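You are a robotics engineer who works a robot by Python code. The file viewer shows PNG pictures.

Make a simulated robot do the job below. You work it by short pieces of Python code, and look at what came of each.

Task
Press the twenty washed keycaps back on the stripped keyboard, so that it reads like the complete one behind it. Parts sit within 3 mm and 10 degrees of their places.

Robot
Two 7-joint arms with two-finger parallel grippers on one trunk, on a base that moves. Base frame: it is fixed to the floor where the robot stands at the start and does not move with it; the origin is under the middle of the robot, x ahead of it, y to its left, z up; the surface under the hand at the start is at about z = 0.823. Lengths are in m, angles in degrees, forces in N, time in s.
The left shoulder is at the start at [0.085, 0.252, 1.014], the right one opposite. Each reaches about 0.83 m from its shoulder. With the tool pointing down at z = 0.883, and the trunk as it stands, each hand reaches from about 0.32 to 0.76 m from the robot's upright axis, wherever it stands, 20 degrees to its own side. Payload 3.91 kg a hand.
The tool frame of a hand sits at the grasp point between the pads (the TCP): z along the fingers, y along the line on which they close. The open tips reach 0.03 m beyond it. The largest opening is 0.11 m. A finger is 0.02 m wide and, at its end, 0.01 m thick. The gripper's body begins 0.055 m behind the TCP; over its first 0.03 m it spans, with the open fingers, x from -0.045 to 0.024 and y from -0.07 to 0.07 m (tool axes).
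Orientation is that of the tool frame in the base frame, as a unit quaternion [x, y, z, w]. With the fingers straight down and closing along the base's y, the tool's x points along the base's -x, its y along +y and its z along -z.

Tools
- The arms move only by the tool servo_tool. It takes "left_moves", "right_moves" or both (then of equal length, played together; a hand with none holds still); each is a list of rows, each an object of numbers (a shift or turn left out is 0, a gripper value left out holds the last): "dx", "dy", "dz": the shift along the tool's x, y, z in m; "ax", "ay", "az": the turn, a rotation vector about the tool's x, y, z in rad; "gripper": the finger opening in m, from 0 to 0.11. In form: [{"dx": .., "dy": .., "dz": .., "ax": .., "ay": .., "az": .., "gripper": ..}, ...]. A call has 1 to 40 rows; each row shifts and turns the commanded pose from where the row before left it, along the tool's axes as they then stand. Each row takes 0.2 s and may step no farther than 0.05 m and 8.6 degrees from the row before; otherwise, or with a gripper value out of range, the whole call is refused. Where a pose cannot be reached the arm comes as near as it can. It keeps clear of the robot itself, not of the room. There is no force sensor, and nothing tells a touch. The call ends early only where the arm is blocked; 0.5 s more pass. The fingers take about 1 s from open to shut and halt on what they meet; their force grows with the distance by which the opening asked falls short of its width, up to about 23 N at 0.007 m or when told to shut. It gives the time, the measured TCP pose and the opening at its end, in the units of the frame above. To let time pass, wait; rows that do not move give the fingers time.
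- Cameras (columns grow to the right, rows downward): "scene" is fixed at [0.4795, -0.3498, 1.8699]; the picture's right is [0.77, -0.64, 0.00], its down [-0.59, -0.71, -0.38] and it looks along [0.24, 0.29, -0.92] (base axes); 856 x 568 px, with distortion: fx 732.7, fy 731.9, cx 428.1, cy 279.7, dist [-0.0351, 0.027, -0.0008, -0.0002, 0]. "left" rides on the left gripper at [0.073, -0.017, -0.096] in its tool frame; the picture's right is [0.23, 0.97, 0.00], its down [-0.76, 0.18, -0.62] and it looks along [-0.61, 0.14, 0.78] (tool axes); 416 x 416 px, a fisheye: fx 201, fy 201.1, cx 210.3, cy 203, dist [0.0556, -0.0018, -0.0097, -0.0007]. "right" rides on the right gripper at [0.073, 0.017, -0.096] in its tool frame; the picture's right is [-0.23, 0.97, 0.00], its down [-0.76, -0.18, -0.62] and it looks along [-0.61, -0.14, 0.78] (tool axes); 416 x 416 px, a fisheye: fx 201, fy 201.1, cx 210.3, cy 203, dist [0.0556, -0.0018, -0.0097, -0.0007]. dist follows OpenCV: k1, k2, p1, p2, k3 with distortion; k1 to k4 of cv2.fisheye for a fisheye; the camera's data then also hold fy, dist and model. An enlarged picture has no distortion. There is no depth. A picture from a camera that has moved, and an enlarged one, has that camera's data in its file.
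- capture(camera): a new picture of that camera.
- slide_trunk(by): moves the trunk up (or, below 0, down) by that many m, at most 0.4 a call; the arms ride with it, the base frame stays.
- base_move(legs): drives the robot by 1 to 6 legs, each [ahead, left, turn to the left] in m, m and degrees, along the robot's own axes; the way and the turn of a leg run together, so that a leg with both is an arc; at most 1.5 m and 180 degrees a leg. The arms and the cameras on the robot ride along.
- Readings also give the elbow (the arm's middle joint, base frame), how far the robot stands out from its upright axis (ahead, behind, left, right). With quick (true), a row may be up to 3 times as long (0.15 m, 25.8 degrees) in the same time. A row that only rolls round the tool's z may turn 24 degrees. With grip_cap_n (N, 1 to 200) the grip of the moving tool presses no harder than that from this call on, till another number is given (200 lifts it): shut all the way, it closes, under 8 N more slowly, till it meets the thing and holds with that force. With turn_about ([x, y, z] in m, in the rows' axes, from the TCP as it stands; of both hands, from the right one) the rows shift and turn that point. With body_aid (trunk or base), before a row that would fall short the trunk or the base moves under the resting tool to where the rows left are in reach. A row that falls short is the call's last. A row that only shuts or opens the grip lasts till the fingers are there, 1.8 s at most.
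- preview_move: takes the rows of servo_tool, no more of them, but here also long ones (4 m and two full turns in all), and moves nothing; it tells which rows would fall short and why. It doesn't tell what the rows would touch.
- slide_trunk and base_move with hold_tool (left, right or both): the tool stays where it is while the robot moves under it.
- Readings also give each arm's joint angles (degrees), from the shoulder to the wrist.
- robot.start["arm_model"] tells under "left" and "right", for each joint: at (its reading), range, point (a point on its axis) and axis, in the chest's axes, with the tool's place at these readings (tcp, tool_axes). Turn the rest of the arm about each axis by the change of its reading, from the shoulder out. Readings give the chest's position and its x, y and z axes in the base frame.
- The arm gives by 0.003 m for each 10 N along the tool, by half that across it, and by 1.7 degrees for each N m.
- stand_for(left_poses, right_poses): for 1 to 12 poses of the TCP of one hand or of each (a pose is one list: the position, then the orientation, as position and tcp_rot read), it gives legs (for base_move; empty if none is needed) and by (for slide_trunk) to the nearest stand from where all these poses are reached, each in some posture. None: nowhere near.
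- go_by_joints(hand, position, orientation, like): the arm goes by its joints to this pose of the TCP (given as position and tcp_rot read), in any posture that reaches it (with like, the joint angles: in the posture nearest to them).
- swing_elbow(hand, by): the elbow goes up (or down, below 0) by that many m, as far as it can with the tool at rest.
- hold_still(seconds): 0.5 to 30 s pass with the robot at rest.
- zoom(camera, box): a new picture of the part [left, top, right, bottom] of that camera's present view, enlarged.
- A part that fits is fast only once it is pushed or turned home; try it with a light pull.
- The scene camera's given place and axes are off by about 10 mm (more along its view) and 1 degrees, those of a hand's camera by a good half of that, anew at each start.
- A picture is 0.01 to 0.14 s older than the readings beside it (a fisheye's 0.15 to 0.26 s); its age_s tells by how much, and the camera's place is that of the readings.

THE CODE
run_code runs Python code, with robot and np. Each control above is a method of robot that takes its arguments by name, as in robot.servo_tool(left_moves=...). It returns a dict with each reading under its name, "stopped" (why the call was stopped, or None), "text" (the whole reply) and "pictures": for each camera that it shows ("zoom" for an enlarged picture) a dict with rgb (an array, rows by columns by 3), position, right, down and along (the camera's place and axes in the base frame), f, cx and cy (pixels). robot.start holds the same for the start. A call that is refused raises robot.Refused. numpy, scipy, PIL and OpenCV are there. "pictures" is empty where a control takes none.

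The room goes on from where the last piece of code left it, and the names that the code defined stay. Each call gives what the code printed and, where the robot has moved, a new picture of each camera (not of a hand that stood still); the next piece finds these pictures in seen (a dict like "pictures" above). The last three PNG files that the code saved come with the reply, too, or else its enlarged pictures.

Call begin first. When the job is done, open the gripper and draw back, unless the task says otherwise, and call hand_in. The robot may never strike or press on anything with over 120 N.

Request:
begin()

```text
The code runs in /workdir/runs/start0.
t: 0.0
left_position: [0.3534, 0.0957, 1.1201]
left_tcp_rot: [-0.001, 1.0, 0.0, 0.0]
left_opening: 0.11
left_joint angles: [150.8, 24.8, -63.3, 107.2, 127.0, -115.2, 96.8]
left_elbow: [0.3594, 0.3678, 1.1638]
right_position: [0.3826, -0.2665, 1.1603]
right_tcp_rot: [0.0, 1.0, 0.001, 0.001]
right_opening: 0.1099
right_joint angles: [25.2, 139.1, 45.2, 102.1, 144.3, -100.0, 42.2]
right_elbow: [0.1494, -0.4551, 1.2709]
trunk travel left (down, up): [-0.274, 0.24]
robot x, y, heading: [0.0018, 0.0003, -0.1]
stands out: [0.436, 0.319, 0.438, 0.535]
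chest position: [0.0695, -0.0003, 1.0252]
chest axes: [[0.8196, 0.0, -0.5729], [0.0, 1.0, 0.0], [0.5729, 0.0, 0.8196]]
at 0 s; pictures: scene, right, left
```

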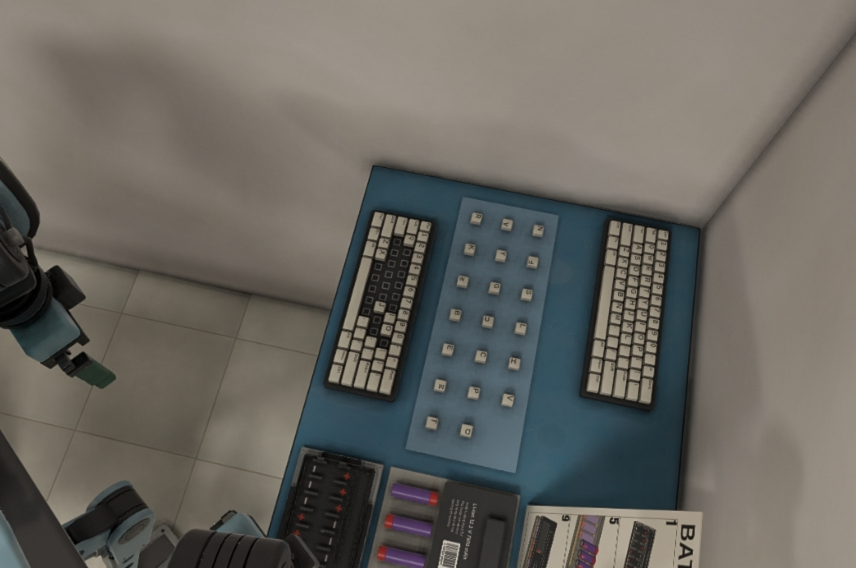

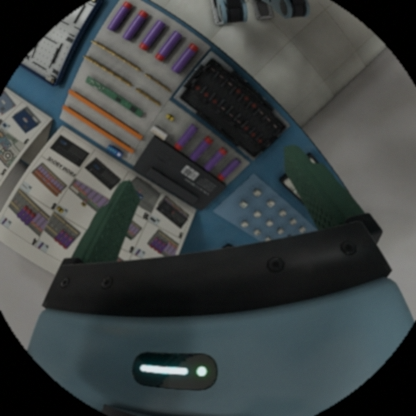

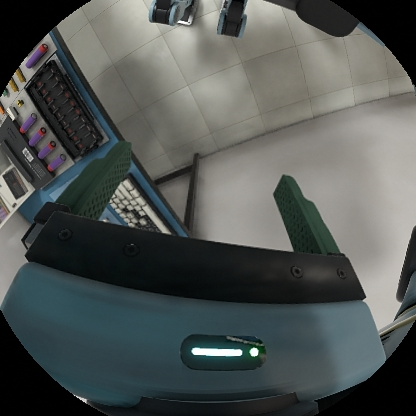

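```python
print(robot.start.keys())
print(robot.start['arm_model'])
from PIL import Image
for k,v in robot.start['pictures'].items():
    print(k,{a:b for a,b in v.items() if a!='rgb'})
for n,b in [('a',[310,200,450,410]),('b',[400,190,570,480]),('c',[560,205,690,420])]:
    r=robot.zoom(camera='scene',box=b)
    p=r['pictures']['zoom']; print({a:b for a,b in p.items() if a!='rgb'},p['rgb'].shape)
    Image.fromarray(p['rgb']).save(n+'.png')
print(r['text'])
```

```text
dict_keys(['stopped', 'text', 't', 'left_position', 'left_tcp_rot', 'left_opening', 'left_joint angles', 'left_elbow', 'right_position', 'right_tcp_rot', 'right_opening', 'right_joint angles', 'right_elbow', 'trunk travel left (down, up)', 'robot x, y, heading', 'stands out', 'chest position', 'chest axes', 'pictures', 'arm_model'])
{'left': {'at': [150.76, 24.79, -63.26, 107.22, 127.05, -115.17, 96.85], 'range': [[-66.0, 170.0], [-23.0, 147.0], [-147.0, 147.0], [2.0, 144.0], [-164.0, 164.0], [-115.0, 115.0], [-172.0, 172.0]], 'point': [[0.02, 0.182, 0.0], [0.02, 0.252, 0.0], [0.0643, 0.2939, 0.0791], [0.1613, 0.3672, 0.28], [0.1396, 0.2837, 0.3358], [0.0703, 0.096, 0.3959], [0.1018, 0.096, 0.3508]], 'axis': [[0.0, -1.0, 0.0], [-0.8726, 0.0, 0.4885], [-0.4435, -0.4194, -0.7921], [0.8714, -0.4085, -0.2716], [0.3316, 0.8986, -0.2875], [-0.8136, 0.118, -0.5694], [-0.5733, 0.0004, 0.8193]], 'slides': [False, False, False, False, False, False, False], 'tcp': [0.1792, 0.0959, 0.2402], 'tool_axes': [[-0.8193, -0.0012, -0.5733], [-0.0007, 1.0, -0.0011], [0.5733, -0.0004, -0.8193]]}, 'right': {'at': [25.22, 139.12, 45.2, 102.12, 144.27, -100.01, 42.22], 'range': [[-66.0, 170.0], [-23.0, 147.0], [-147.0, 147.0], [2.0, 144.0], [-164.0, 164.0], [-115.0, 115.0], [-172.0, 172.0]], 'point': [[0.02, -0.182, 0.0], [0.02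, -0.252, 0.0], [-0.0122, -0.3173, 0.0683], [-0.074, -0.4537, 0.2492], [-0.0318, -0.4045, 0.329], [0.0721, -0.2662, 0.4461], [0.1036, -0.2662, 0.401]], 'axis': [[0.0, -1.0, 0.0], [-0.9047, 0.0, -0.4262], [-0.3222, -0.6545, 0.684], [-0.8384, 0.5328, 0.1148], [0.4974, 0.662, 0.5607], [0.5505, -0.7404, 0.3857], [0.5738, 0.0, -0.819]], 'slides': [False, False, False, False, False, False, False], 'tcp': [0.1811, -0.2662, 0.2905], 'tool_axes': [[-0.819, -0.0003, -0.5738], [-0.0002, 1.0, -0.0002], [0.5738, 0.0, -0.819]]}}
scene {'position': array([ 0.4795, -0.3498,  1.8699]), 'right': array([ 0.7663, -0.6425,  0.    ]), 'down': array([-0.594 , -0.7085, -0.3809]), 'along': array([ 0.2447,  0.2919, -0.9246]), 'f': 732.7, 'cx': 428.1, 'cy': 279.7, 'fy': 731.9, 'dist': array([-0.0351,  0.027 , -0.0008, -0.0002,  0.    ]), 'model': 'radial', 'age_s': 0.106}
right {'position': array([ 0.3101, -0.2502,  1.2552]), 'right': array([2.268e-01, 9.739e-01, 9.000e-04]), 'down': array([ 0.7606, -0.1777,  0.6244]), 'along': array([ 0.6083, -0.141 , -0.781 ]), 'f': 201.0, 'cx': 210.3, 'cy': 203.0, 'fy': 201.1, 'dist': array([ 0.0556, -0.0018, -0.0097, -0.0007]), 'model': 'fisheye', 'age_s': 0.218}
left {'position': array([0.2807, 0.0791, 1.2156]), 'right': array([-2.279e-01,  9.737e-01, -1.000e-04]), 'down': array([0.7612, 0.1782, 0.6235]), 'along': array([ 0.6071,  0.142 , -0.7818]), 'f': 201.0, 'cx': 210.3, 'cy': 203.0, 'fy': 201.1, 'dist': array([ 0.0556, -0.0018, -0.0097, -0.0007]), 'model': 'fisheye', 'age_s': 0.219}
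{'position': array([ 0.4795, -0.3498,  1.8699]), 'right': array([ 0.7663, -0.6425,  0.    ]), 'down': array([-0.594 , -0.7085, -0.3809]), 'along': array([ 0.2447,  0.2919, -0.9246]), 'f': 1977.8, 'cx': 558.1, 'cy': 215.4, 'age_s': 0.106} (569, 856, 3)
{'position': array([ 0.4795, -0.3498,  1.8699]), 'right': array([ 0.7663, -0.6425,  0.    ]), 'down': array([-0.594 , -0.7085, -0.3809]), 'along': array([ 0.2447,  0.2919, -0.9246]), 'f': 1430.0, 'cx': 316.3, 'cy': 175.3, 'age_s': 0.106} (569, 856, 3)
{'position': array([ 0.4795, -0.3498,  1.8699]), 'right': array([ 0.7663, -0.6425,  0.    ]), 'down': array([-0.594 , -0.7085, -0.3809]), 'along': array([ 0.2447,  0.2919, -0.9246]), 'f': 1925.1, 'cx': -91.6, 'cy': 197.1, 'age_s': 0.106} (569, 856, 3)
2.63 times; it has an f, cx and cy of its own
at 0 s; pictures: a.png, b.png, c.png
```

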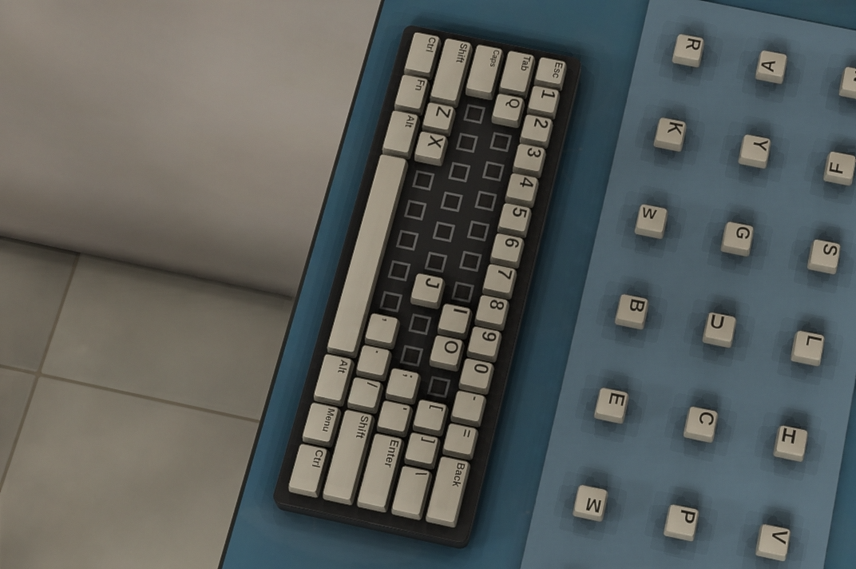

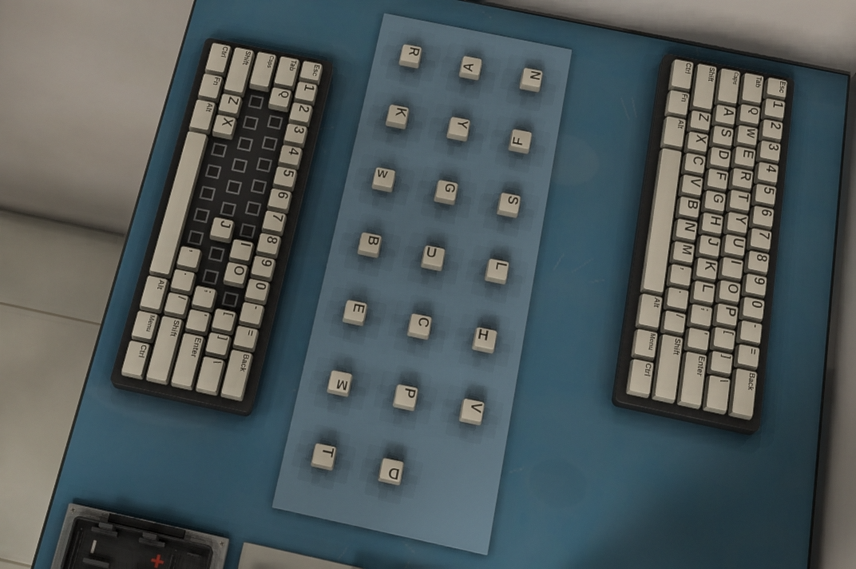

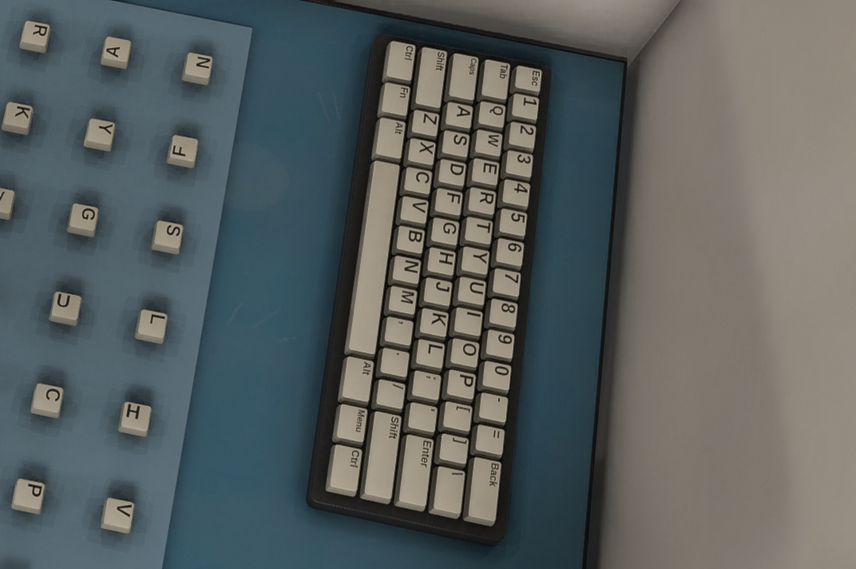

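```python
Z={}
for n,b in [('a',[430,200,572,294]),('b',[420,275,562,369]),('c',[405,355,547,449])]:
    r=robot.zoom(camera='scene',box=b)
    p=r['pictures']['zoom']; Z[n]=p; print({a:b for a,b in p.items() if a in('f','cx','cy')},p['rgb'].shape)
    Image.fromarray(p['rgb']).save(n+'.png')
print(r['text'])
```

```text
{'f': 4409.8, 'cx': -11.5, 'cy': 481.3} (569, 856, 3)
{'f': 4409.8, 'cx': 48.5, 'cy': 28.7} (569, 856, 3)
{'f': 4399.8, 'cx': 139.2, 'cy': -452.9} (569, 856, 3)
6.00 times; it has an f, cx and cy of its own
at 0 s; pictures: a.png, b.png, c.png
```

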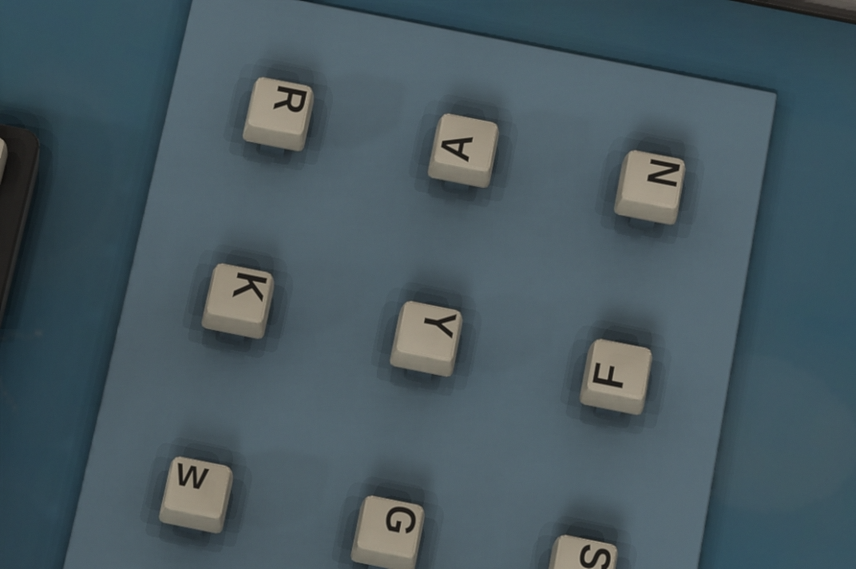

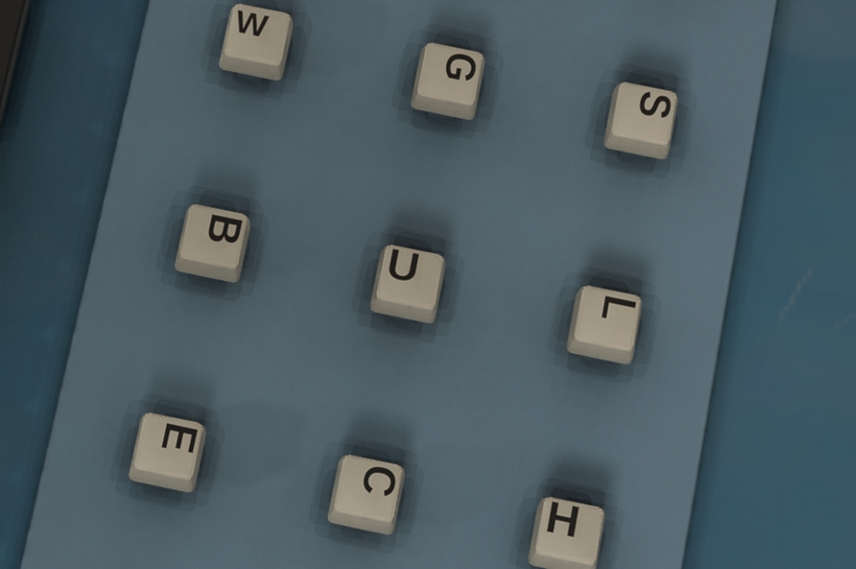

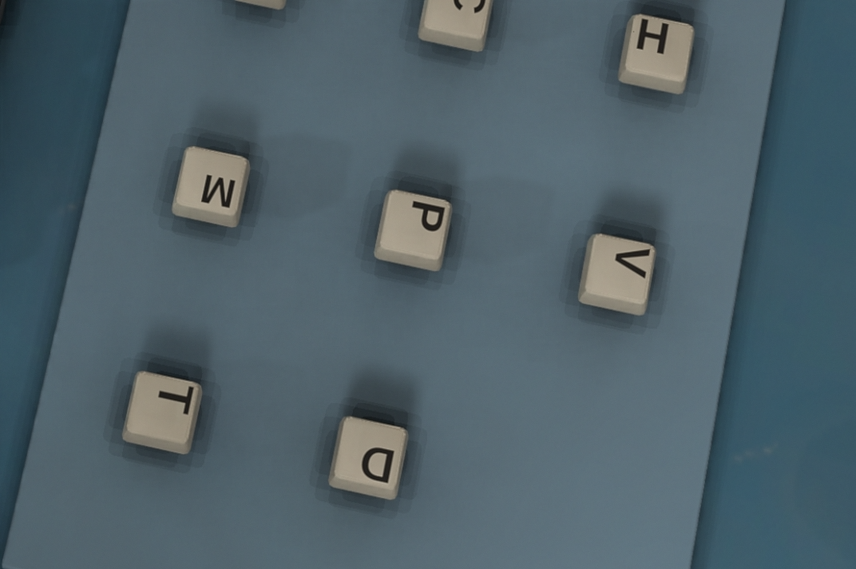

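```python
import cv2, json, pickle, time
from scipy.spatial.transform import Rotation as Rot
np.set_printoptions(precision=4,suppress=True,linewidth=160)
def ray(p,u,v):
    f=p['f']; fy=p.get('fy',f)
    if 'dist' in p:
        K=np.array([[f,0,p['cx']],[0,fy,p['cy']],[0,0,1]])
        pt=np.array([[[u,v]]],float)
        if p['model']=='fisheye': x,y=cv2.fisheye.undistortPoints(pt,K,np.array(p['dist']))[0,0]
        else: x,y=cv2.undistortPoints(pt,K,np.array(p['dist']))[0,0]
    else: x,y=(u-p['cx'])/f,(v-p['cy'])/fy
    d=p['along']+x*p['right']+y*p['down']; return d/np.linalg.norm(d)
def hit(p,u,v,z):
    d=ray(p,u,v); return p['position']+d*(z-p['position'][2])/d[2]
S=robot.start['pictures']['scene']
for n,(u,v,z) in dict(tabFL=(373,166,.823),tabF=(270,540,.823),tabBL=(700,228,.823),kbFL=(372,210,.835),kbFR=(324,386,.835),kbBL=(437,220,.835),kbBR=(395,398,.835),matFL=(462,197,.823),matFR=(406,450,.823),matBL=(559,215,.823),matBR=(517,472,.823),wall1=(330,310,0),wall2=(40,250,0)).items():
    print(n,hit(S,u,v,z))
for n,b in [('a',[330,200,472,294]),('b',[320,280,462,374])]:
    r=robot.zoom(camera='scene',box=b)
    p=r['pictures']['zoom']; Z['k'+n]=p
    Image.fromarray(p['rgb']).save(n+'.png')
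```

```text
tabFL [0.8175 0.195  0.823 ]
tabF [ 0.3471 -0.1744  0.823 ]
tabBL [ 1.1472 -0.2302  0.823 ]
kbFL [0.7621 0.1262 0.835 ]
kbFR [ 0.5315 -0.0539  0.835 ]
kbBL [0.8298 0.0462 0.835 ]
kbBR [ 0.599  -0.1333  0.835 ]
matFL [0.8919 0.0566 0.823 ]
matFR [ 0.5652 -0.1989  0.823 ]
matBL [ 0.9899 -0.0682  0.823 ]
matBR [ 0.6647 -0.3224  0.823 ]
wall1 [0.713  0.3434 0.    ]
wall2 [0.1913 1.0151 0.    ]
at 0 s; pictures: a.png, b.png
```

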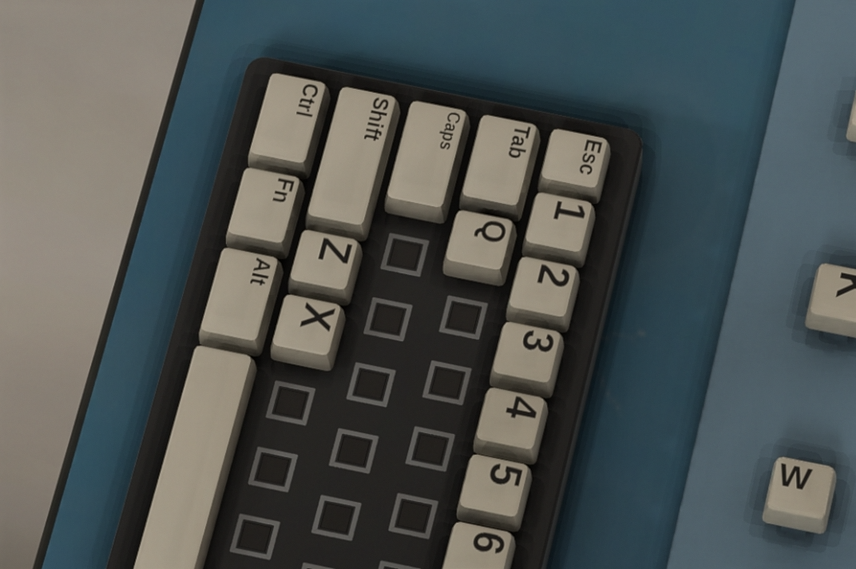

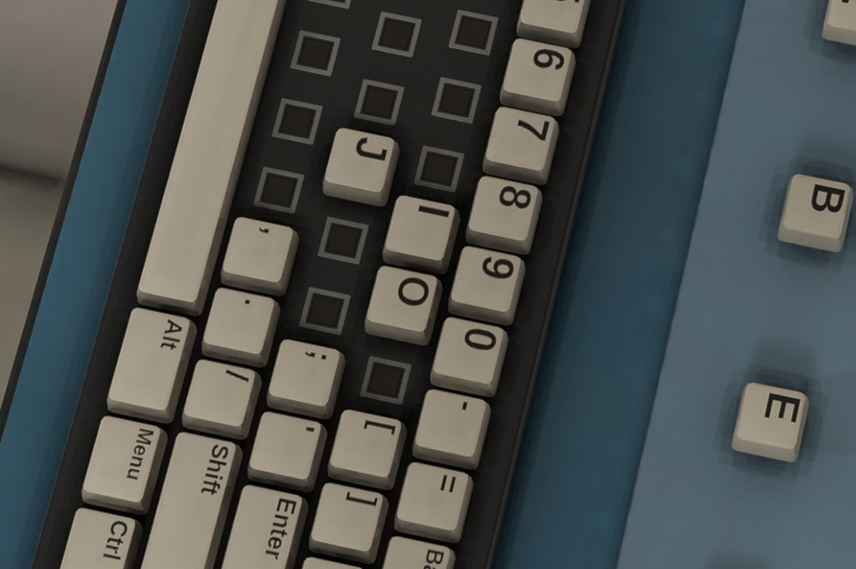

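```python
AM=robot.start['arm_model']
def fk(hand,q,st,full=False):
    m=AM[hand]; Rm=np.eye(3); t=np.zeros(3); pts=[];axs=[]
    for i in range(7):
        a=np.array(m['axis'][i]); a=a/np.linalg.norm(a); p=np.array(m['point'][i])
        pts.append(Rm@p+t); axs.append(Rm@a)
        Ri=Rot.from_rotvec(a*np.radians(q[i]-m['at'][i])).as_matrix()
        t=Rm@(p-Ri@p)+t; Rm=Rm@Ri
    C=np.array(st['chest axes']).T; c=np.array(st['chest position'])
    P=C@(Rm@np.array(m['tcp'])+t)+c; Rt=C@Rm@np.array(m['tool_axes']).T
    if full: return P,Rt,np.array([C@p+c for p in pts]),np.array([C@a for a in axs])
    return P,Rt
st=robot.start
for h in('left','right'):
    P,Rt,pts,axs=fk(h,st[h+'_joint angles'],st,True); print(P,'\n',Rt,'\n',pts)
r=robot.capture(camera='left'); L=r['pictures']['left']
r=robot.capture(camera='right'); Rr=r['pictures']['right']
Image.fromarray(np.hstack([cv2.resize(L['rgb'],None,fx=2,fy=2,interpolation=cv2.INTER_CUBIC),cv2.resize(Rr['rgb'],None,fx=2,fy=2,interpolation=cv2.INTER_CUBIC)])).save('a.png')
for n,(u,v) in dict(w1=(172,24),w2=(232,36),leg=(196,154),wall=(400,97),wall2=(200,158)).items(): print(n,hit(L,u,v,0.0),hit(L,u,v,0.08))
print(r['text'])
```

```text
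[0.3542 0.0957 1.1195] 
 [[-0.9999 -0.0014  0.0016]
 [-0.0014  1.      0.0003]
 [-0.0016  0.0002 -0.9999]] 
 [[0.0859 0.1817 1.0137]
 [0.0859 0.2517 1.0137]
 [0.1675 0.2936 1.0532]
 [0.362  0.3669 1.1624]
 [0.3762 0.2834 1.2206]
 [0.354  0.0957 1.3095]
 [0.354  0.0957 1.2545]]
[ 0.3844 -0.2665  1.1595] 
 [[-1.     -0.0005  0.0007]
 [-0.0005  1.      0.0011]
 [-0.0007  0.001  -1.    ]] 
 [[ 0.0859 -0.1823  1.0137]
 [ 0.0859 -0.2523  1.0137]
 [ 0.0987 -0.3176  1.0881]
 [ 0.1517 -0.4541  1.2717]
 [ 0.232  -0.4049  1.313 ]
 [ 0.3843 -0.2667  1.3495]
 [ 0.3843 -0.2666  1.2945]]
w1 [ 0.0949 -0.1721  0.    ] [ 0.1071 -0.1556  0.08  ]
w2 [0.0957 0.1539 0.    ] [0.1079 0.149  0.08  ]
leg [0.845  0.1145 0.    ] [0.8079 0.1121 0.08  ]
wall [-0.0507  1.4198  0.    ] [-0.0289  1.3315  0.08  ]
wall2 [0.8679 0.1461 0.    ] [0.8293 0.1417 0.08  ]
taken
at 0 s; pictures: a.png
```

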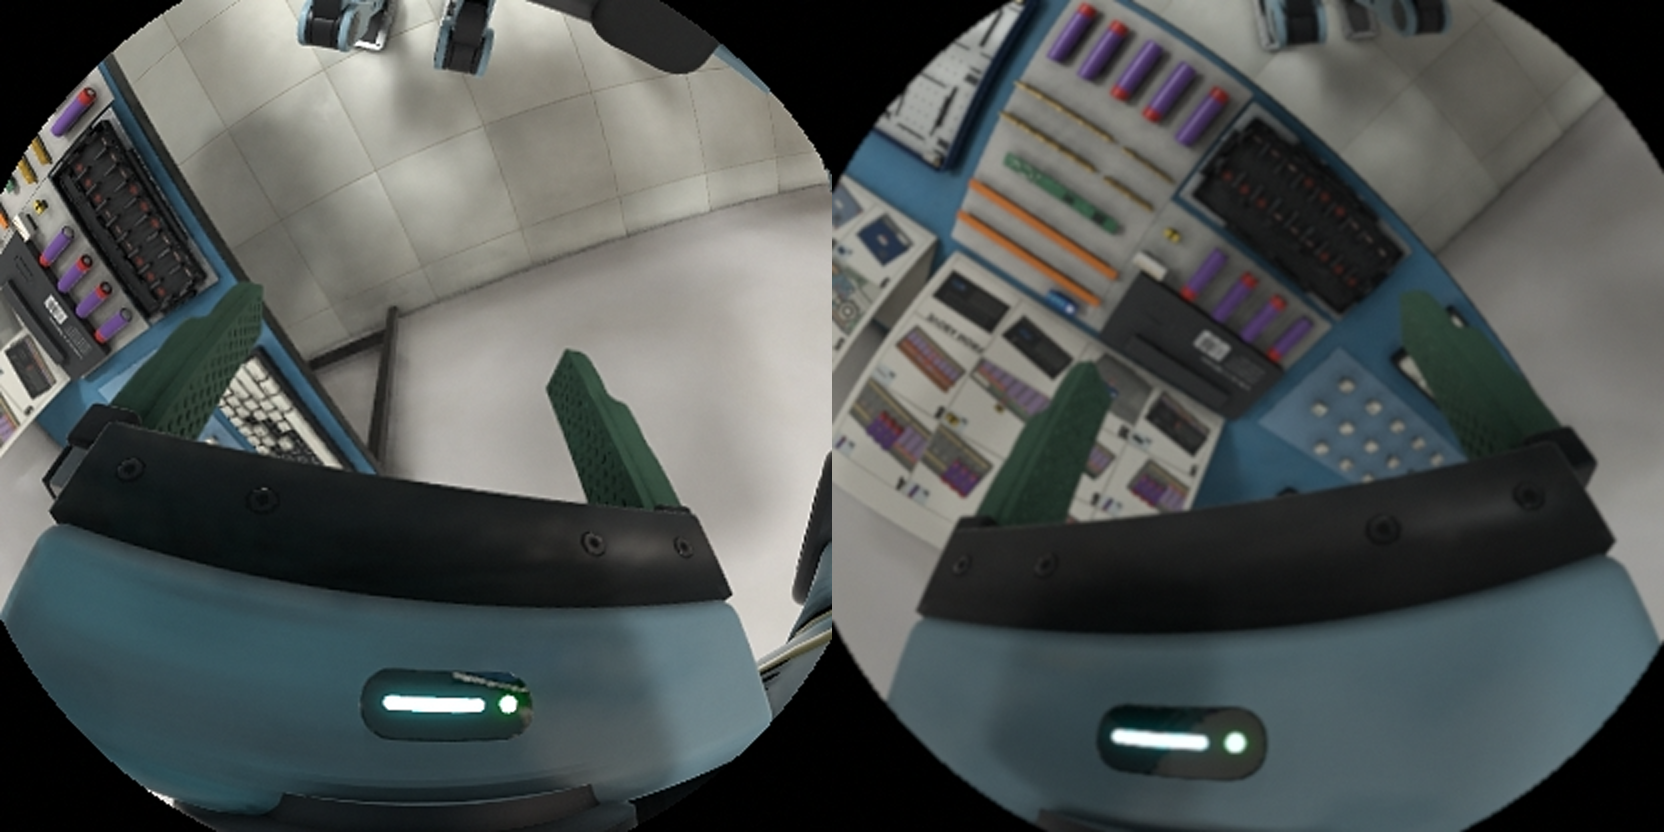

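```python
r=robot.zoom(camera='left',box=[250,160,350,260]); a=r['pictures']['zoom']; print(r['text'],{k:v for k,v in a.items() if k!='rgb'},a['rgb'].shape)
r=robot.zoom(camera='right',box=[70,160,170,260]); b=r['pictures']['zoom']; print(r['text'],{k:v for k,v in b.items() if k!='rgb'})
Image.fromarray(cv2.resize(np.hstack([a['rgb'],b['rgb']]),None,fx=1.5,fy=1.5,interpolation=cv2.INTER_CUBIC)).save('a.png')
r=robot.zoom(camera='scene',box=[0,250,200,420]); Image.fromarray(r['pictures']['zoom']['rgb']).save('b.png')
```

```text
3.29 times; it has an f, cx and cy of its own {'position': array([0.2807, 0.0791, 1.2156]), 'right': array([-0.2279,  0.9737, -0.0001]), 'down': array([0.7612, 0.1782, 0.6235]), 'along': array([ 0.6071,  0.142 , -0.7818]), 'f': 660.5, 'cx': -132.1, 'cy': 179.3, 'age_s': 0.219} (416, 416, 3)
3.28 times; it has an f, cx and cy of its own {'position': array([ 0.3101, -0.2502,  1.2552]), 'right': array([0.2268, 0.9739, 0.0009]), 'down': array([ 0.7606, -0.1777,  0.6244]), 'along': array([ 0.6083, -0.141 , -0.781 ]), 'f': 658.6, 'cx': 549.3, 'cy': 179.4, 'age_s': 0.218}
at 0 s; pictures: a.png, b.png
```

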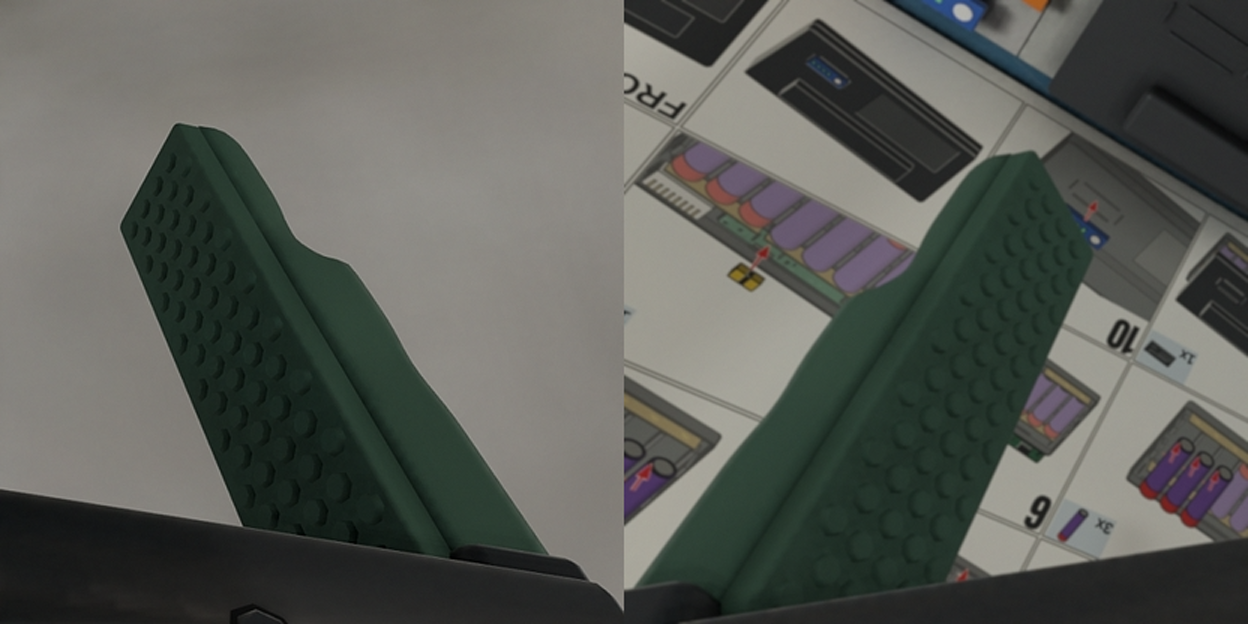

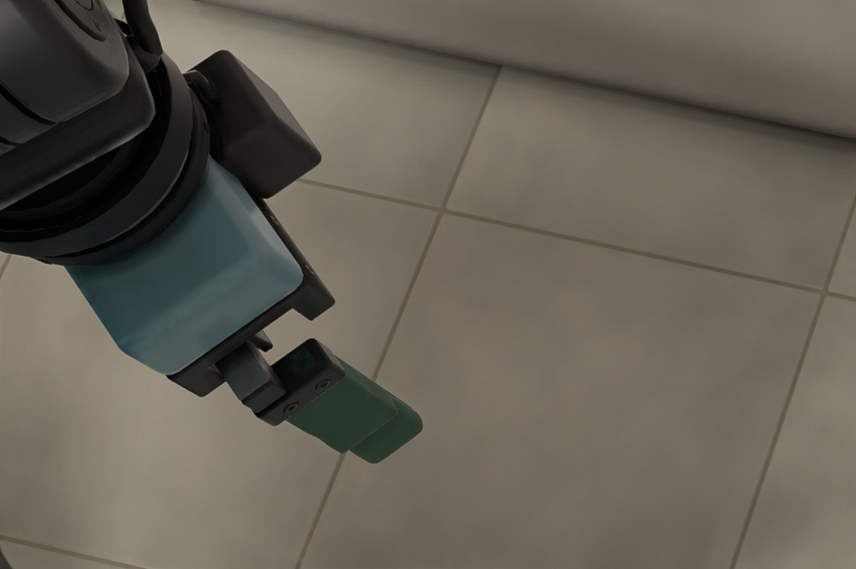

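```python
TH=np.radians(-51.9); U=np.array([np.cos(TH),np.sin(TH),0]); V=np.array([-np.sin(TH),np.cos(TH),0]); W=np.array([0,0,1.])
TB=np.array([U,V,W])  # base->table
def tb(p): return TB@np.array(p)
def bt(p): return TB.T@np.array(p)
pix={'R':('a',280,108),'A':('a',465,145),'N':('a',651,181),'K':('a',240,295),'Y':('a',428,333),'F':('a',617,371),'W':('a',198,489),
'G':('b',450,75),'S':('b',642,114),'B':('b',215,237),'U':('b',410,277),'L':('b',606,318),'E':('b',169,445),'C':('b',368,488),
'H':('c',657,47),'M':('c',213,180),'P':('c',415,223),'V':('c',618,267),'T':('c',164,405),'D':('c',370,451)}
cap0={k:tb(hit(Z[n],u,v,0.838)) for k,(n,u,v) in pix.items()}
for k,v in cap0.items(): print(k,v)
for k,(n,u,v) in dict(A=('ka',404,255),W=('ka',464,317),C=('ka',289,403),P=('kb',385,381),L=('kb',324,311),M=('kb',279,189)).items(): print('sock',k,tb(hit(Z[n],u,v,0.838)))
# gripper bar extents
def tool_pose(st,h): return np.array(st[h+'_position']),Rot.from_quat(st[h+'_tcp_rot']).as_matrix()
P,Rt=tool_pose(robot.start,'left')
for u,v in [(25,256),(366,298),(0,300),(385,350),(15,265)]:
    d=Rt.T@ray(L,u,v); o=Rt.T@(L['position']-P); print(o+d*(0.024-o[0])/d[0])
st=robot.slide_trunk(by=0.10); print(st['text'])
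```

```text
R [0.5362 0.6968 0.838 ]
A [0.5855 0.6961 0.838 ]
N [0.6346 0.6958 0.838 ]
K [0.5359 0.6416 0.838 ]
Y [0.5851 0.641  0.838 ]
F [0.6342 0.6405 0.838 ]
W [0.5356 0.5863 0.838 ]
G [0.5849 0.586  0.838 ]
S [0.6339 0.5855 0.838 ]
B [0.5353 0.5312 0.838 ]
U [0.5845 0.5309 0.838 ]
L [0.6336 0.5304 0.838 ]
E [0.5347 0.4762 0.838 ]
C [0.5841 0.4755 0.838 ]
H [0.6331 0.4752 0.838 ]
M [0.5344 0.4207 0.838 ]
P [0.5837 0.4204 0.838 ]
V [0.6328 0.4199 0.838 ]
T [0.534  0.3655 0.838 ]
D [0.5833 0.3649 0.838 ]
sock A [0.4229 0.6294 0.838 ]
sock W [0.4419 0.6154 0.838 ]
sock C [0.4035 0.5827 0.838 ]
sock P [0.4404 0.4651 0.838 ]
sock L [0.4216 0.4795 0.838 ]
sock M [0.4032 0.5082 0.838 ]
[ 0.024  -0.0594 -0.0724]
[ 0.024   0.0549 -0.073 ]
[ 0.024  -0.0598 -0.0876]
[ 0.024   0.0549 -0.0947]
[ 0.024  -0.0609 -0.0762]
t: 1.8
left_position: [0.353, 0.096, 1.2197]
left_tcp_rot: [-0.001, 1.0, 0.0, 0.0]
left_opening: 0.11
left_joint angles: [146.3, 24.9, -65.8, 104.0, 126.0, -115.2, 92.9]
left_elbow: [0.3414, 0.3678, 1.2638]
right_position: [0.3833, -0.2658, 1.2593]
right_tcp_rot: [-0.001, 1.0, 0.001, 0.0]
right_opening: 0.1099
right_joint angles: [19.4, 142.5, 41.9, 98.5, 145.4, -98.9, 38.4]
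right_elbow: [0.1404, -0.441, 1.374]
trunk travel left (down, up): [-0.374, 0.14]
robot x, y, heading: [0.0018, 0.0003, -0.1]
stands out: [0.436, 0.3, 0.438, 0.52]
chest position: [0.051, -0.0006, 1.1193]
chest axes: [[0.8735, 0.0, -0.4869], [0.0, 1.0, 0.0], [0.4869, 0.0, 0.8735]]
at 2 s; pictures: scene, right, left
```

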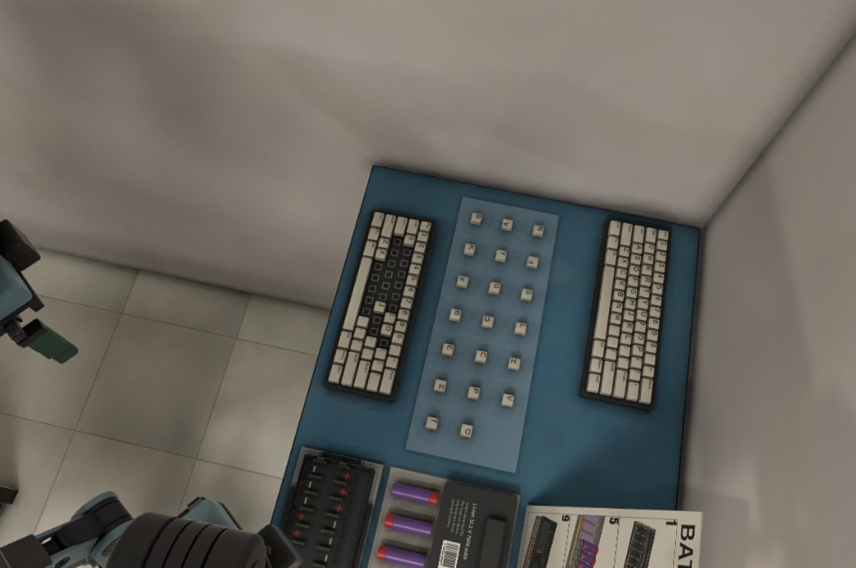

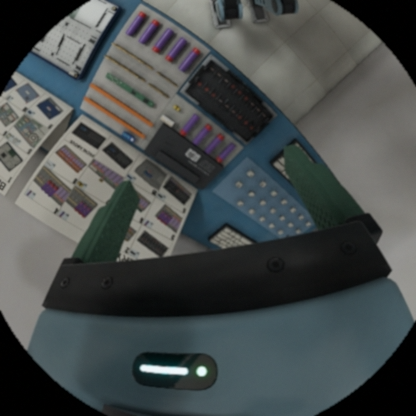

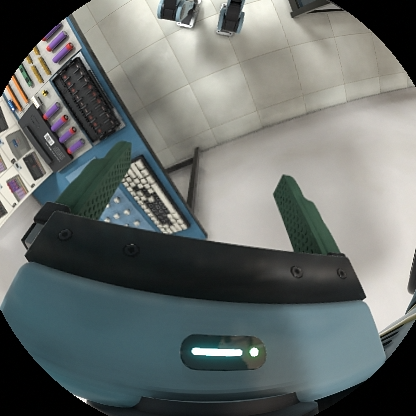

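```python
r=robot.zoom(camera='left',box=[230,0,380,150]); Image.fromarray(r['pictures']['zoom']['rgb']).resize((832,832)).save('a.png')
r=robot.zoom(camera='scene',box=[0,400,250,568]); Image.fromarray(r['pictures']['zoom']['rgb']).save('b.png')
print(hit(seen['left'],295,15,0),hit(seen['left'],330,8,0),hit(S,16,495,0))
```

```text
[-0.1813  0.4791  0.    ] [-0.347   0.6813  0.    ] [-0.1823  0.4539  0.    ]
at 2 s; pictures: a.png, b.png
```

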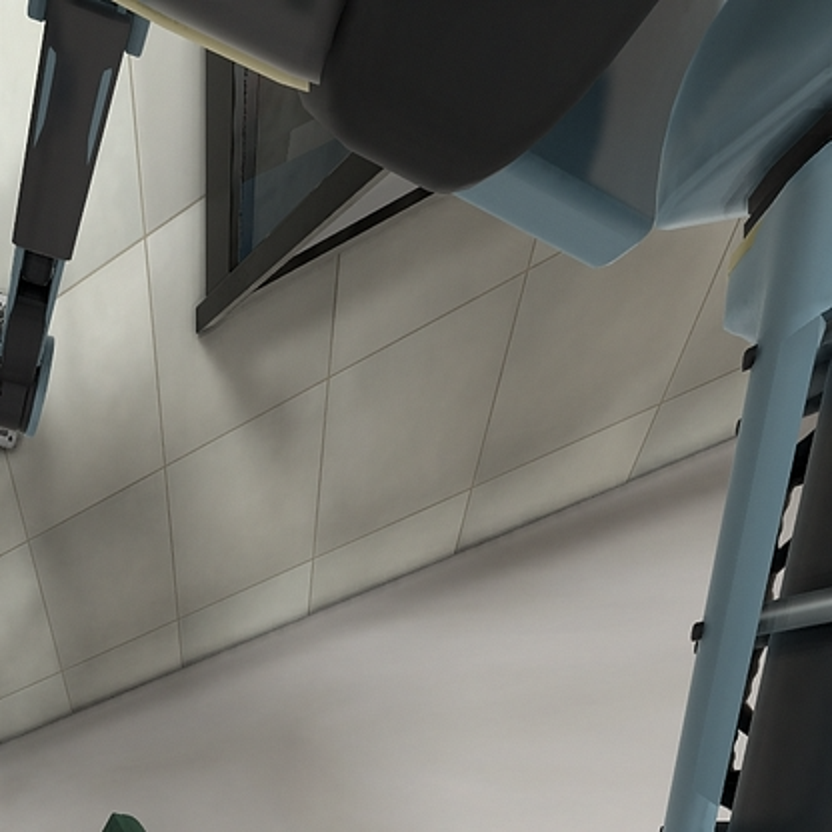

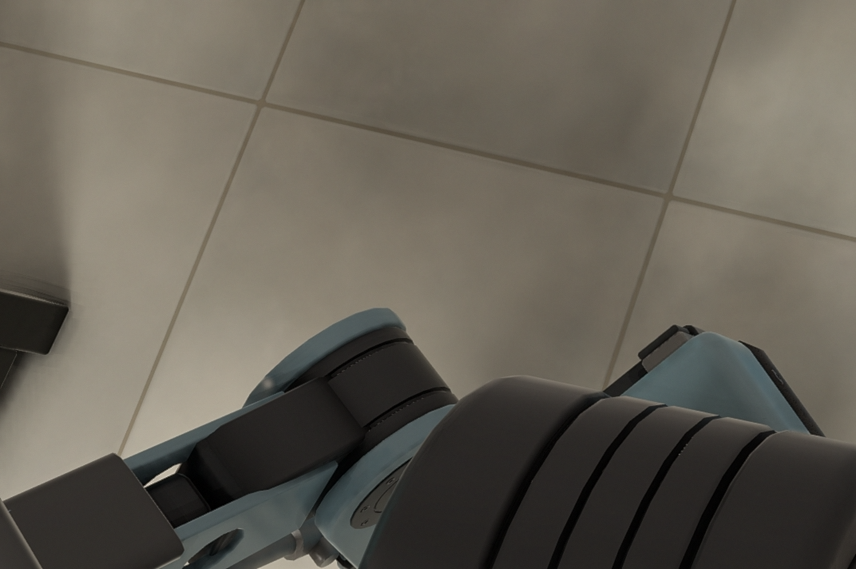

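```python
from scipy.optimize import least_squares
print({k:v for k,v in st.items() if k not in('pictures','text')})
def Rz(a): return Rot.from_euler('z',a,degrees=True).as_matrix()
def toolR(yaw):  # yaw 0: tool x = -V (camera looks to wall), y=-U ; yaw CCW from above
    x=-V; z=-W; y=np.cross(z,x); return Rz(yaw)@np.array([x,y,z]).T
def chest_for(u,v,hd,st):
    # st: chest in robot frame at heading 0
    Rb=Rz(np.degrees(TH)+hd); o=bt([u,v,0])
    return {'chest position':Rb@np.array(st['chest position'])+o,'chest axes':(Rb@np.array(st['chest axes']).T).T}
def ik(hand,P,Rt,ch,q0,w=0.002,qref=None):
    rg=np.array(AM[hand]['range']); qref=np.array(q0 if qref is None else qref,float)
    def f(q):
        p,R_=fk(hand,q,ch); return np.r_[p-P,0.2*Rot.from_matrix(R_@Rt.T).as_rotvec(),w*np.radians(q-qref)]
    s=least_squares(f,np.clip(q0,rg[:,0]+1,rg[:,1]-1),bounds=(rg[:,0],rg[:,1]),x_scale=50,max_nfev=40)
    return s.x,np.linalg.norm(s.fun[:6])
st0=dict(st)
tg={'N':(0.635,0.70,0),'R':(0.536,0.70,0),'T':(0.535,0.365,0),'V':(0.635,0.42,0),'kA':(0.423,0.63,0),'kP':(0.44,0.465,0),'kM':(0.403,0.508,0)}
for (u,v,hd) in [(0.03,0.25,52),(0.03,0.25,70),(0.0,0.2,85)]:
    ch=chest_for(u,v,hd,st0); print(u,v,hd)
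    for k,(a,b,y) in tg.items():
        q,e=ik('right',bt([a,b,0.87]),toolR(y),ch,[50,60,0,80,100,-70,20])
        pts=fk('right',q,ch,True)[2]
        print(' ',k,np.round(q),round(e,4),'elbow',tb(pts[3]))
```

```text
{'stopped': None, 't': 1.8, 'left_position': [0.353, 0.096, 1.2197], 'left_tcp_rot': [-0.001, 1.0, 0.0, 0.0], 'left_opening': 0.11, 'left_joint angles': [146.3, 24.9, -65.8, 104.0, 126.0, -115.2, 92.9], 'left_elbow': [0.3414, 0.3678, 1.2638], 'right_position': [0.3833, -0.2658, 1.2593], 'right_tcp_rot': [-0.001, 1.0, 0.001, 0.0], 'right_opening': 0.1099, 'right_joint angles': [19.4, 142.5, 41.9, 98.5, 145.4, -98.9, 38.4], 'right_elbow': [0.1404, -0.441, 1.374], 'trunk travel left (down, up)': [-0.374, 0.14], 'robot x, y, heading': [0.0018, 0.0003, -0.1], 'stands out': [0.436, 0.3, 0.438, 0.52], 'chest position': [0.051, -0.0006, 1.1193], 'chest axes': [[0.8735, 0.0, -0.4869], [0.0, 1.0, 0.0], [0.4869, 0.0, 0.8735]]}
0.03 0.25 52
  N [112.  -0. -59.  11.  59. -86. -28.] 0.0144 elbow [0.4553 0.426  1.0836]
  R [102.   6. -56.  45.  55. -99.  -6.] 0.0001 elbow [0.4772 0.3985 1.0281]
  T [  62.   60.  -31.  126.   72. -109.   11.] 0.0 elbow [0.565  0.071  0.9707]
  V [  75.   52.  -37.  100.   67. -108.   -6.] 0.0 elbow [0.5765 0.1289 0.9753]
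  kA [  91.   15.  -57.   87.   59. -110.   20.] 0.0 elbow [0.5007 0.3457 0.968 ]
  kP [  77.   38.  -49.  122.   67. -115.   29.] 0.0 elbow [0.5541 0.2041 0.9407]
  kM [  82.   30.  -55.  117.   66. -115.   34.] 0.0 elbow [0.5386 0.2573 0.9414]
0.03 0.25 70
  N [  94.   38.  -45.   59.   57. -102.  -10.] 0.0001 elbow [0.5552 0.406  1.0095]
  R [  88.   37.  -45.   78.   60. -107.    7.] 0.0 elbow [0.547  0.4012 0.9833]
  T [ 48. 113. -44. 138.  88. -59.  17.] 0.0001 elbow [0.581  0.106  1.2214]
  V [ 41. 101. -29. 114.  93. -71.   0.] 0.0 elbow [0.606  0.1299 1.1611]
  kA [  78.   39.  -44.  108.   64. -114.   31.] 0.0 elbow [0.5462 0.3701 0.9478]
  kP [  53.   64.  -27.  138.   74. -108.   37.] 0.0 elbow [0.5961 0.2127 0.9749]
  kM [  64.   51.  -36.  134.   70. -115.   43.] 0.0 elbow [0.5746 0.2805 0.9413]
0.0 0.2 85
  N [  87.   54.  -36.   57.   59. -101.  -15.] 0.0001 elbow [0.5329 0.4117 1.0178]
  R [  79.   54.  -34.   78.   63. -105.    4.] 0.0 elbow [0.5315 0.3985 0.9937]
  T [ 57. 128. -68. 134.  96. -44.   6.] 0.0001 elbow [0.5283 0.1472 1.2786]
  V [ 55. 117. -60. 110. 107. -54. -11.] 0.0001 elbow [0.5599 0.176  1.2334]
  kA [  66.   58.  -30.  109.   69. -108.   29.] 0.0 elbow [0.541  0.3584 0.9728]
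  kP [ 44. 106. -35. 137.  86. -66.  36.] 0.0001 elbow [0.5814 0.2225 1.1883]
  kM [ 39.  78. -15. 135.  79. -95.  42.] 0.0 elbow [0.5843 0.2589 1.0408]
at 2 s; pictures: none, as the robot has not moved
```

```python
ch=chest_for(-0.02,0.255,75,st0)
tg={'N':(0.635,0.70,0),'R':(0.536,0.70,0),'T':(0.535,0.365,0),'V':(0.635,0.42,0),'kA':(0.423,0.63,0),'kP':(0.44,0.465,0),'kM':(0.403,0.508,0),
'W':(0.535,0.586,90),'H':(0.635,0.475,90),'M':(0.535,0.42,-90),'D':(0.585,0.365,-90),'F':(0.635,0.64,-90),'kF':(0.423,0.575,90)}
for k,(a,b,y) in tg.items():
    q,e=ik('right',bt([a,b,0.87]),toolR(y),ch,[60,80,-35,90,80,-80,10])
    pts=fk('right',q,ch,True)[2]
    print(' ',k,np.round(q),round(e,4),'elbow',tb(pts[3]))
for q in ([10,25,0,100,0,0,0],[0,20,0,110,0,0,0],[0,20,-30,110,90,0,0],[10,25,-30,110,90,0,0],[10,25,-30,110,90,-60,0],[10,25,30,110,90,-60,0]):
    P,Rt,pts,_=fk('left',q,st0,True); print(q,P,'elbow',pts[3],'wrist',pts[5],'x',Rt[:,0],'z',Rt[:,2])
```

```text
N [ 95.  48. -50.  55.  64. -98. -16.] 0.0001 elbow [0.5257 0.4128 1.03  ]
  R [  88.   50.  -48.   78.   67. -102.    4.] 0.0 elbow [0.5276 0.3958 1.0081]
  T [ 66. 119. -66. 132.  92. -57.   3.] 0.0 elbow [0.5164 0.1058 1.2266]
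  V [ 62. 106. -55. 107.  98. -67. -11.] 0.0 elbow [0.5503 0.1476 1.1779]
  kA [  78.   55.  -46.  110.   72. -105.   28.] 0.0 elbow [0.5383 0.3524 0.99  ]
  kP [ 57.  93. -40. 137.  83. -80.  31.] 0.0 elbow [0.5693 0.1907 1.1173]
  kM [ 62.  75. -38. 135.  78. -96.  38.] 0.0 elbow [0.5673 0.2479 1.0352]
  W [ 74.  70. -43. 103.  77. -97. -79.] 0.0 elbow [0.5656 0.2802 1.0314]
  H [ 58.  96. -42. 101.  92. -76. -97.] 0.0001 elbow [0.567  0.1825 1.131 ]
  M [ 61. 109. -54. 127.  91. -64.  98.] 0.0001 elbow [0.5445 0.1416 1.1927]
  D [ 64. 118. -65. 122.  98. -57.  82.] 0.0001 elbow [0.5204 0.1128 1.2257]
  F [  81.   57.  -37.   72.   65. -102.   78.] 0.0 elbow [0.5467 0.3486 1.0096]
  kF [  74.   66.  -46.  120.   76. -100.  -58.] 0.0 elbow [0.5585 0.3016 1.0139]
[10, 25, 0, 100, 0, 0, 0] [0.4824 0.3679 0.7012] elbow [-0.002   0.3921  0.8148] wrist [0.2958 0.3819 0.7343] x [-0.1284  0.4164 -0.9001] z [ 0.982  -0.0734 -0.1741]
[0, 20, 0, 110, 0, 0, 0] [0.4244 0.3166 0.7058] elbow [-0.0576  0.3652  0.8218] wrist [0.2387 0.3389 0.7394] x [-0.131   0.3216 -0.9378] z [ 0.9773 -0.117  -0.1767]
[0, 20, -30, 110, 90, 0, 0] [0.3228 0.0783 0.6632] elbow [-0.0636  0.3511  0.8193] wrist [0.1728 0.1844 0.7117] x [-0.581  -0.8137 -0.0154] z [ 0.7891 -0.5585 -0.2559]
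[10, 25, -30, 110, 90, 0, 0] [0.3918 0.1021 0.7008] elbow [-0.0079  0.3784  0.8101] wrist [0.2388 0.2105 0.7314] x [-0.5924 -0.7848 -0.182 ] z [ 0.8053 -0.5704 -0.1615]
[10, 25, -30, 110, 90, -60, 0] [0.2178 0.0271 0.6862] elbow [-0.0079  0.3784  0.8101] wrist [0.2388 0.2105 0.7314] x [-0.9936  0.1016  0.0488] z [-0.1103 -0.9649 -0.2383]
[10, 25, 30, 110, 90, -60, 0] [0.4312 0.4061 0.7993] elbow [-0.0037  0.4057  0.8221] wrist [0.2844 0.5086 0.8628] x [-0.634  -0.6359 -0.4401] z [ 0.7729 -0.5391 -0.3346]
at 2 s; pictures: none, as the robot has not moved
```

```python
def quat(Rt): return [float(x) for x in Rot.from_matrix(Rt).as_quat()]
q=[25,32,-22,118,100,-65,0]
P,Rt,pts,_=fk('left',q,st0,True); print(P,pts[3],pts[5],Rt)
st=robot.go_by_joints(hand='left',position=[float(x) for x in P],orientation=quat(Rt),like=q); print(st['text'])
```

```text
[0.3287 0.0798 0.8049] [0.0754 0.4182 0.8201] [0.3424 0.2652 0.8441] [[-0.9522  0.2968 -0.072 ]
 [ 0.1291  0.1773 -0.9756]
 [-0.2768 -0.9384 -0.2073]]
t: 6.8
left_position: [0.3286, 0.0795, 0.8048]
left_tcp_rot: [0.138, 0.765, -0.626, 0.063]
left_opening: 0.11
left_joint angles: [25.2, 32.5, -22.7, 118.0, 100.4, -64.5, 0.2]
left_elbow: [0.0776, 0.4217, 0.8185]
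right_position: [0.3835, -0.2667, 1.261]
right_tcp_rot: [-0.001, 1.0, 0.001, 0.002]
right_opening: 0.1099
right_joint angles: [19.3, 142.4, 41.9, 98.7, 145.4, -98.8, 38.4]
right_elbow: [0.1368, -0.4362, 1.3785]
trunk travel left (down, up): [-0.374, 0.14]
robot x, y, heading: [0.0018, 0.0003, -0.1]
stands out: [0.435, 0.3, 0.497, 0.52]
chest position: [0.0524, 0.0004, 1.1188]
chest axes: [[0.8744, 0.0, -0.4853], [0.0, 1.0, 0.0], [0.4853, 0.0, 0.8744]]
at 7 s; pictures: scene, left
```

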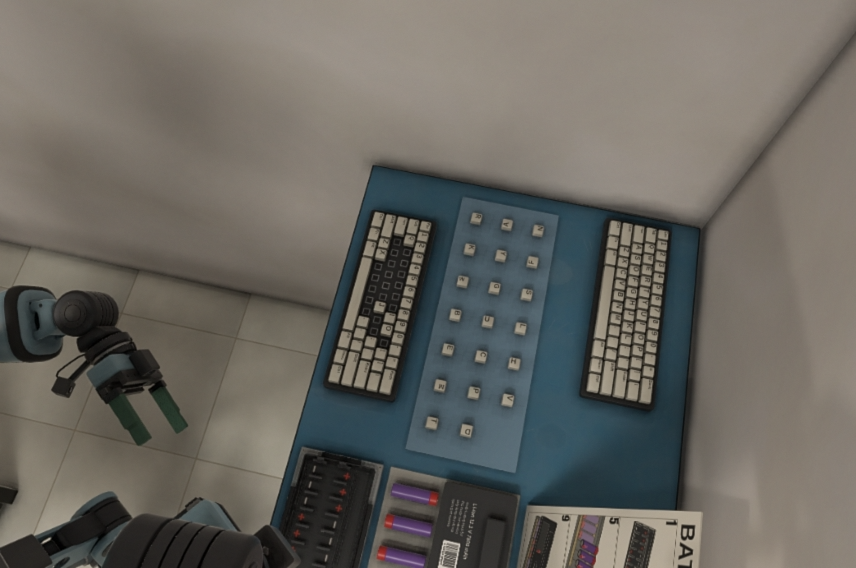

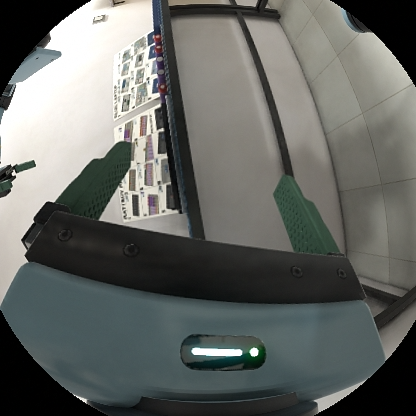

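```python
st=robot.base_move(legs=[[0.134,0.105,0],[0,0,23],[0.076,0.0415,0]]); print(st['text'])
```

```text
t: 10.6
left_position: [0.4589, 0.3776, 0.8051]
left_tcp_rot: [-0.013, 0.776, -0.601, 0.191]
left_opening: 0.11
left_joint angles: [25.1, 32.4, -22.6, 117.9, 100.4, -64.5, -0.5]
left_elbow: [0.0942, 0.5933, 0.8226]
right_position: [0.644, 0.0791, 1.2601]
right_tcp_rot: [-0.201, 0.98, 0.001, 0.001]
right_opening: 0.1099
right_joint angles: [19.3, 142.4, 41.9, 98.6, 145.3, -98.9, 38.4]
right_elbow: [0.4851, -0.1754, 1.378]
trunk travel left (down, up): [-0.374, 0.14]
robot x, y, heading: [0.1906, 0.1746, 23.2]
stands out: [0.436, 0.299, 0.497, 0.52]
chest position: [0.2367, 0.1945, 1.1196]
chest axes: [[0.804, 0.3428, -0.4859], [-0.3924, 0.9198, -0.0003], [0.4468, 0.191, 0.874]]
at 11 s; pictures: scene, right, left
```

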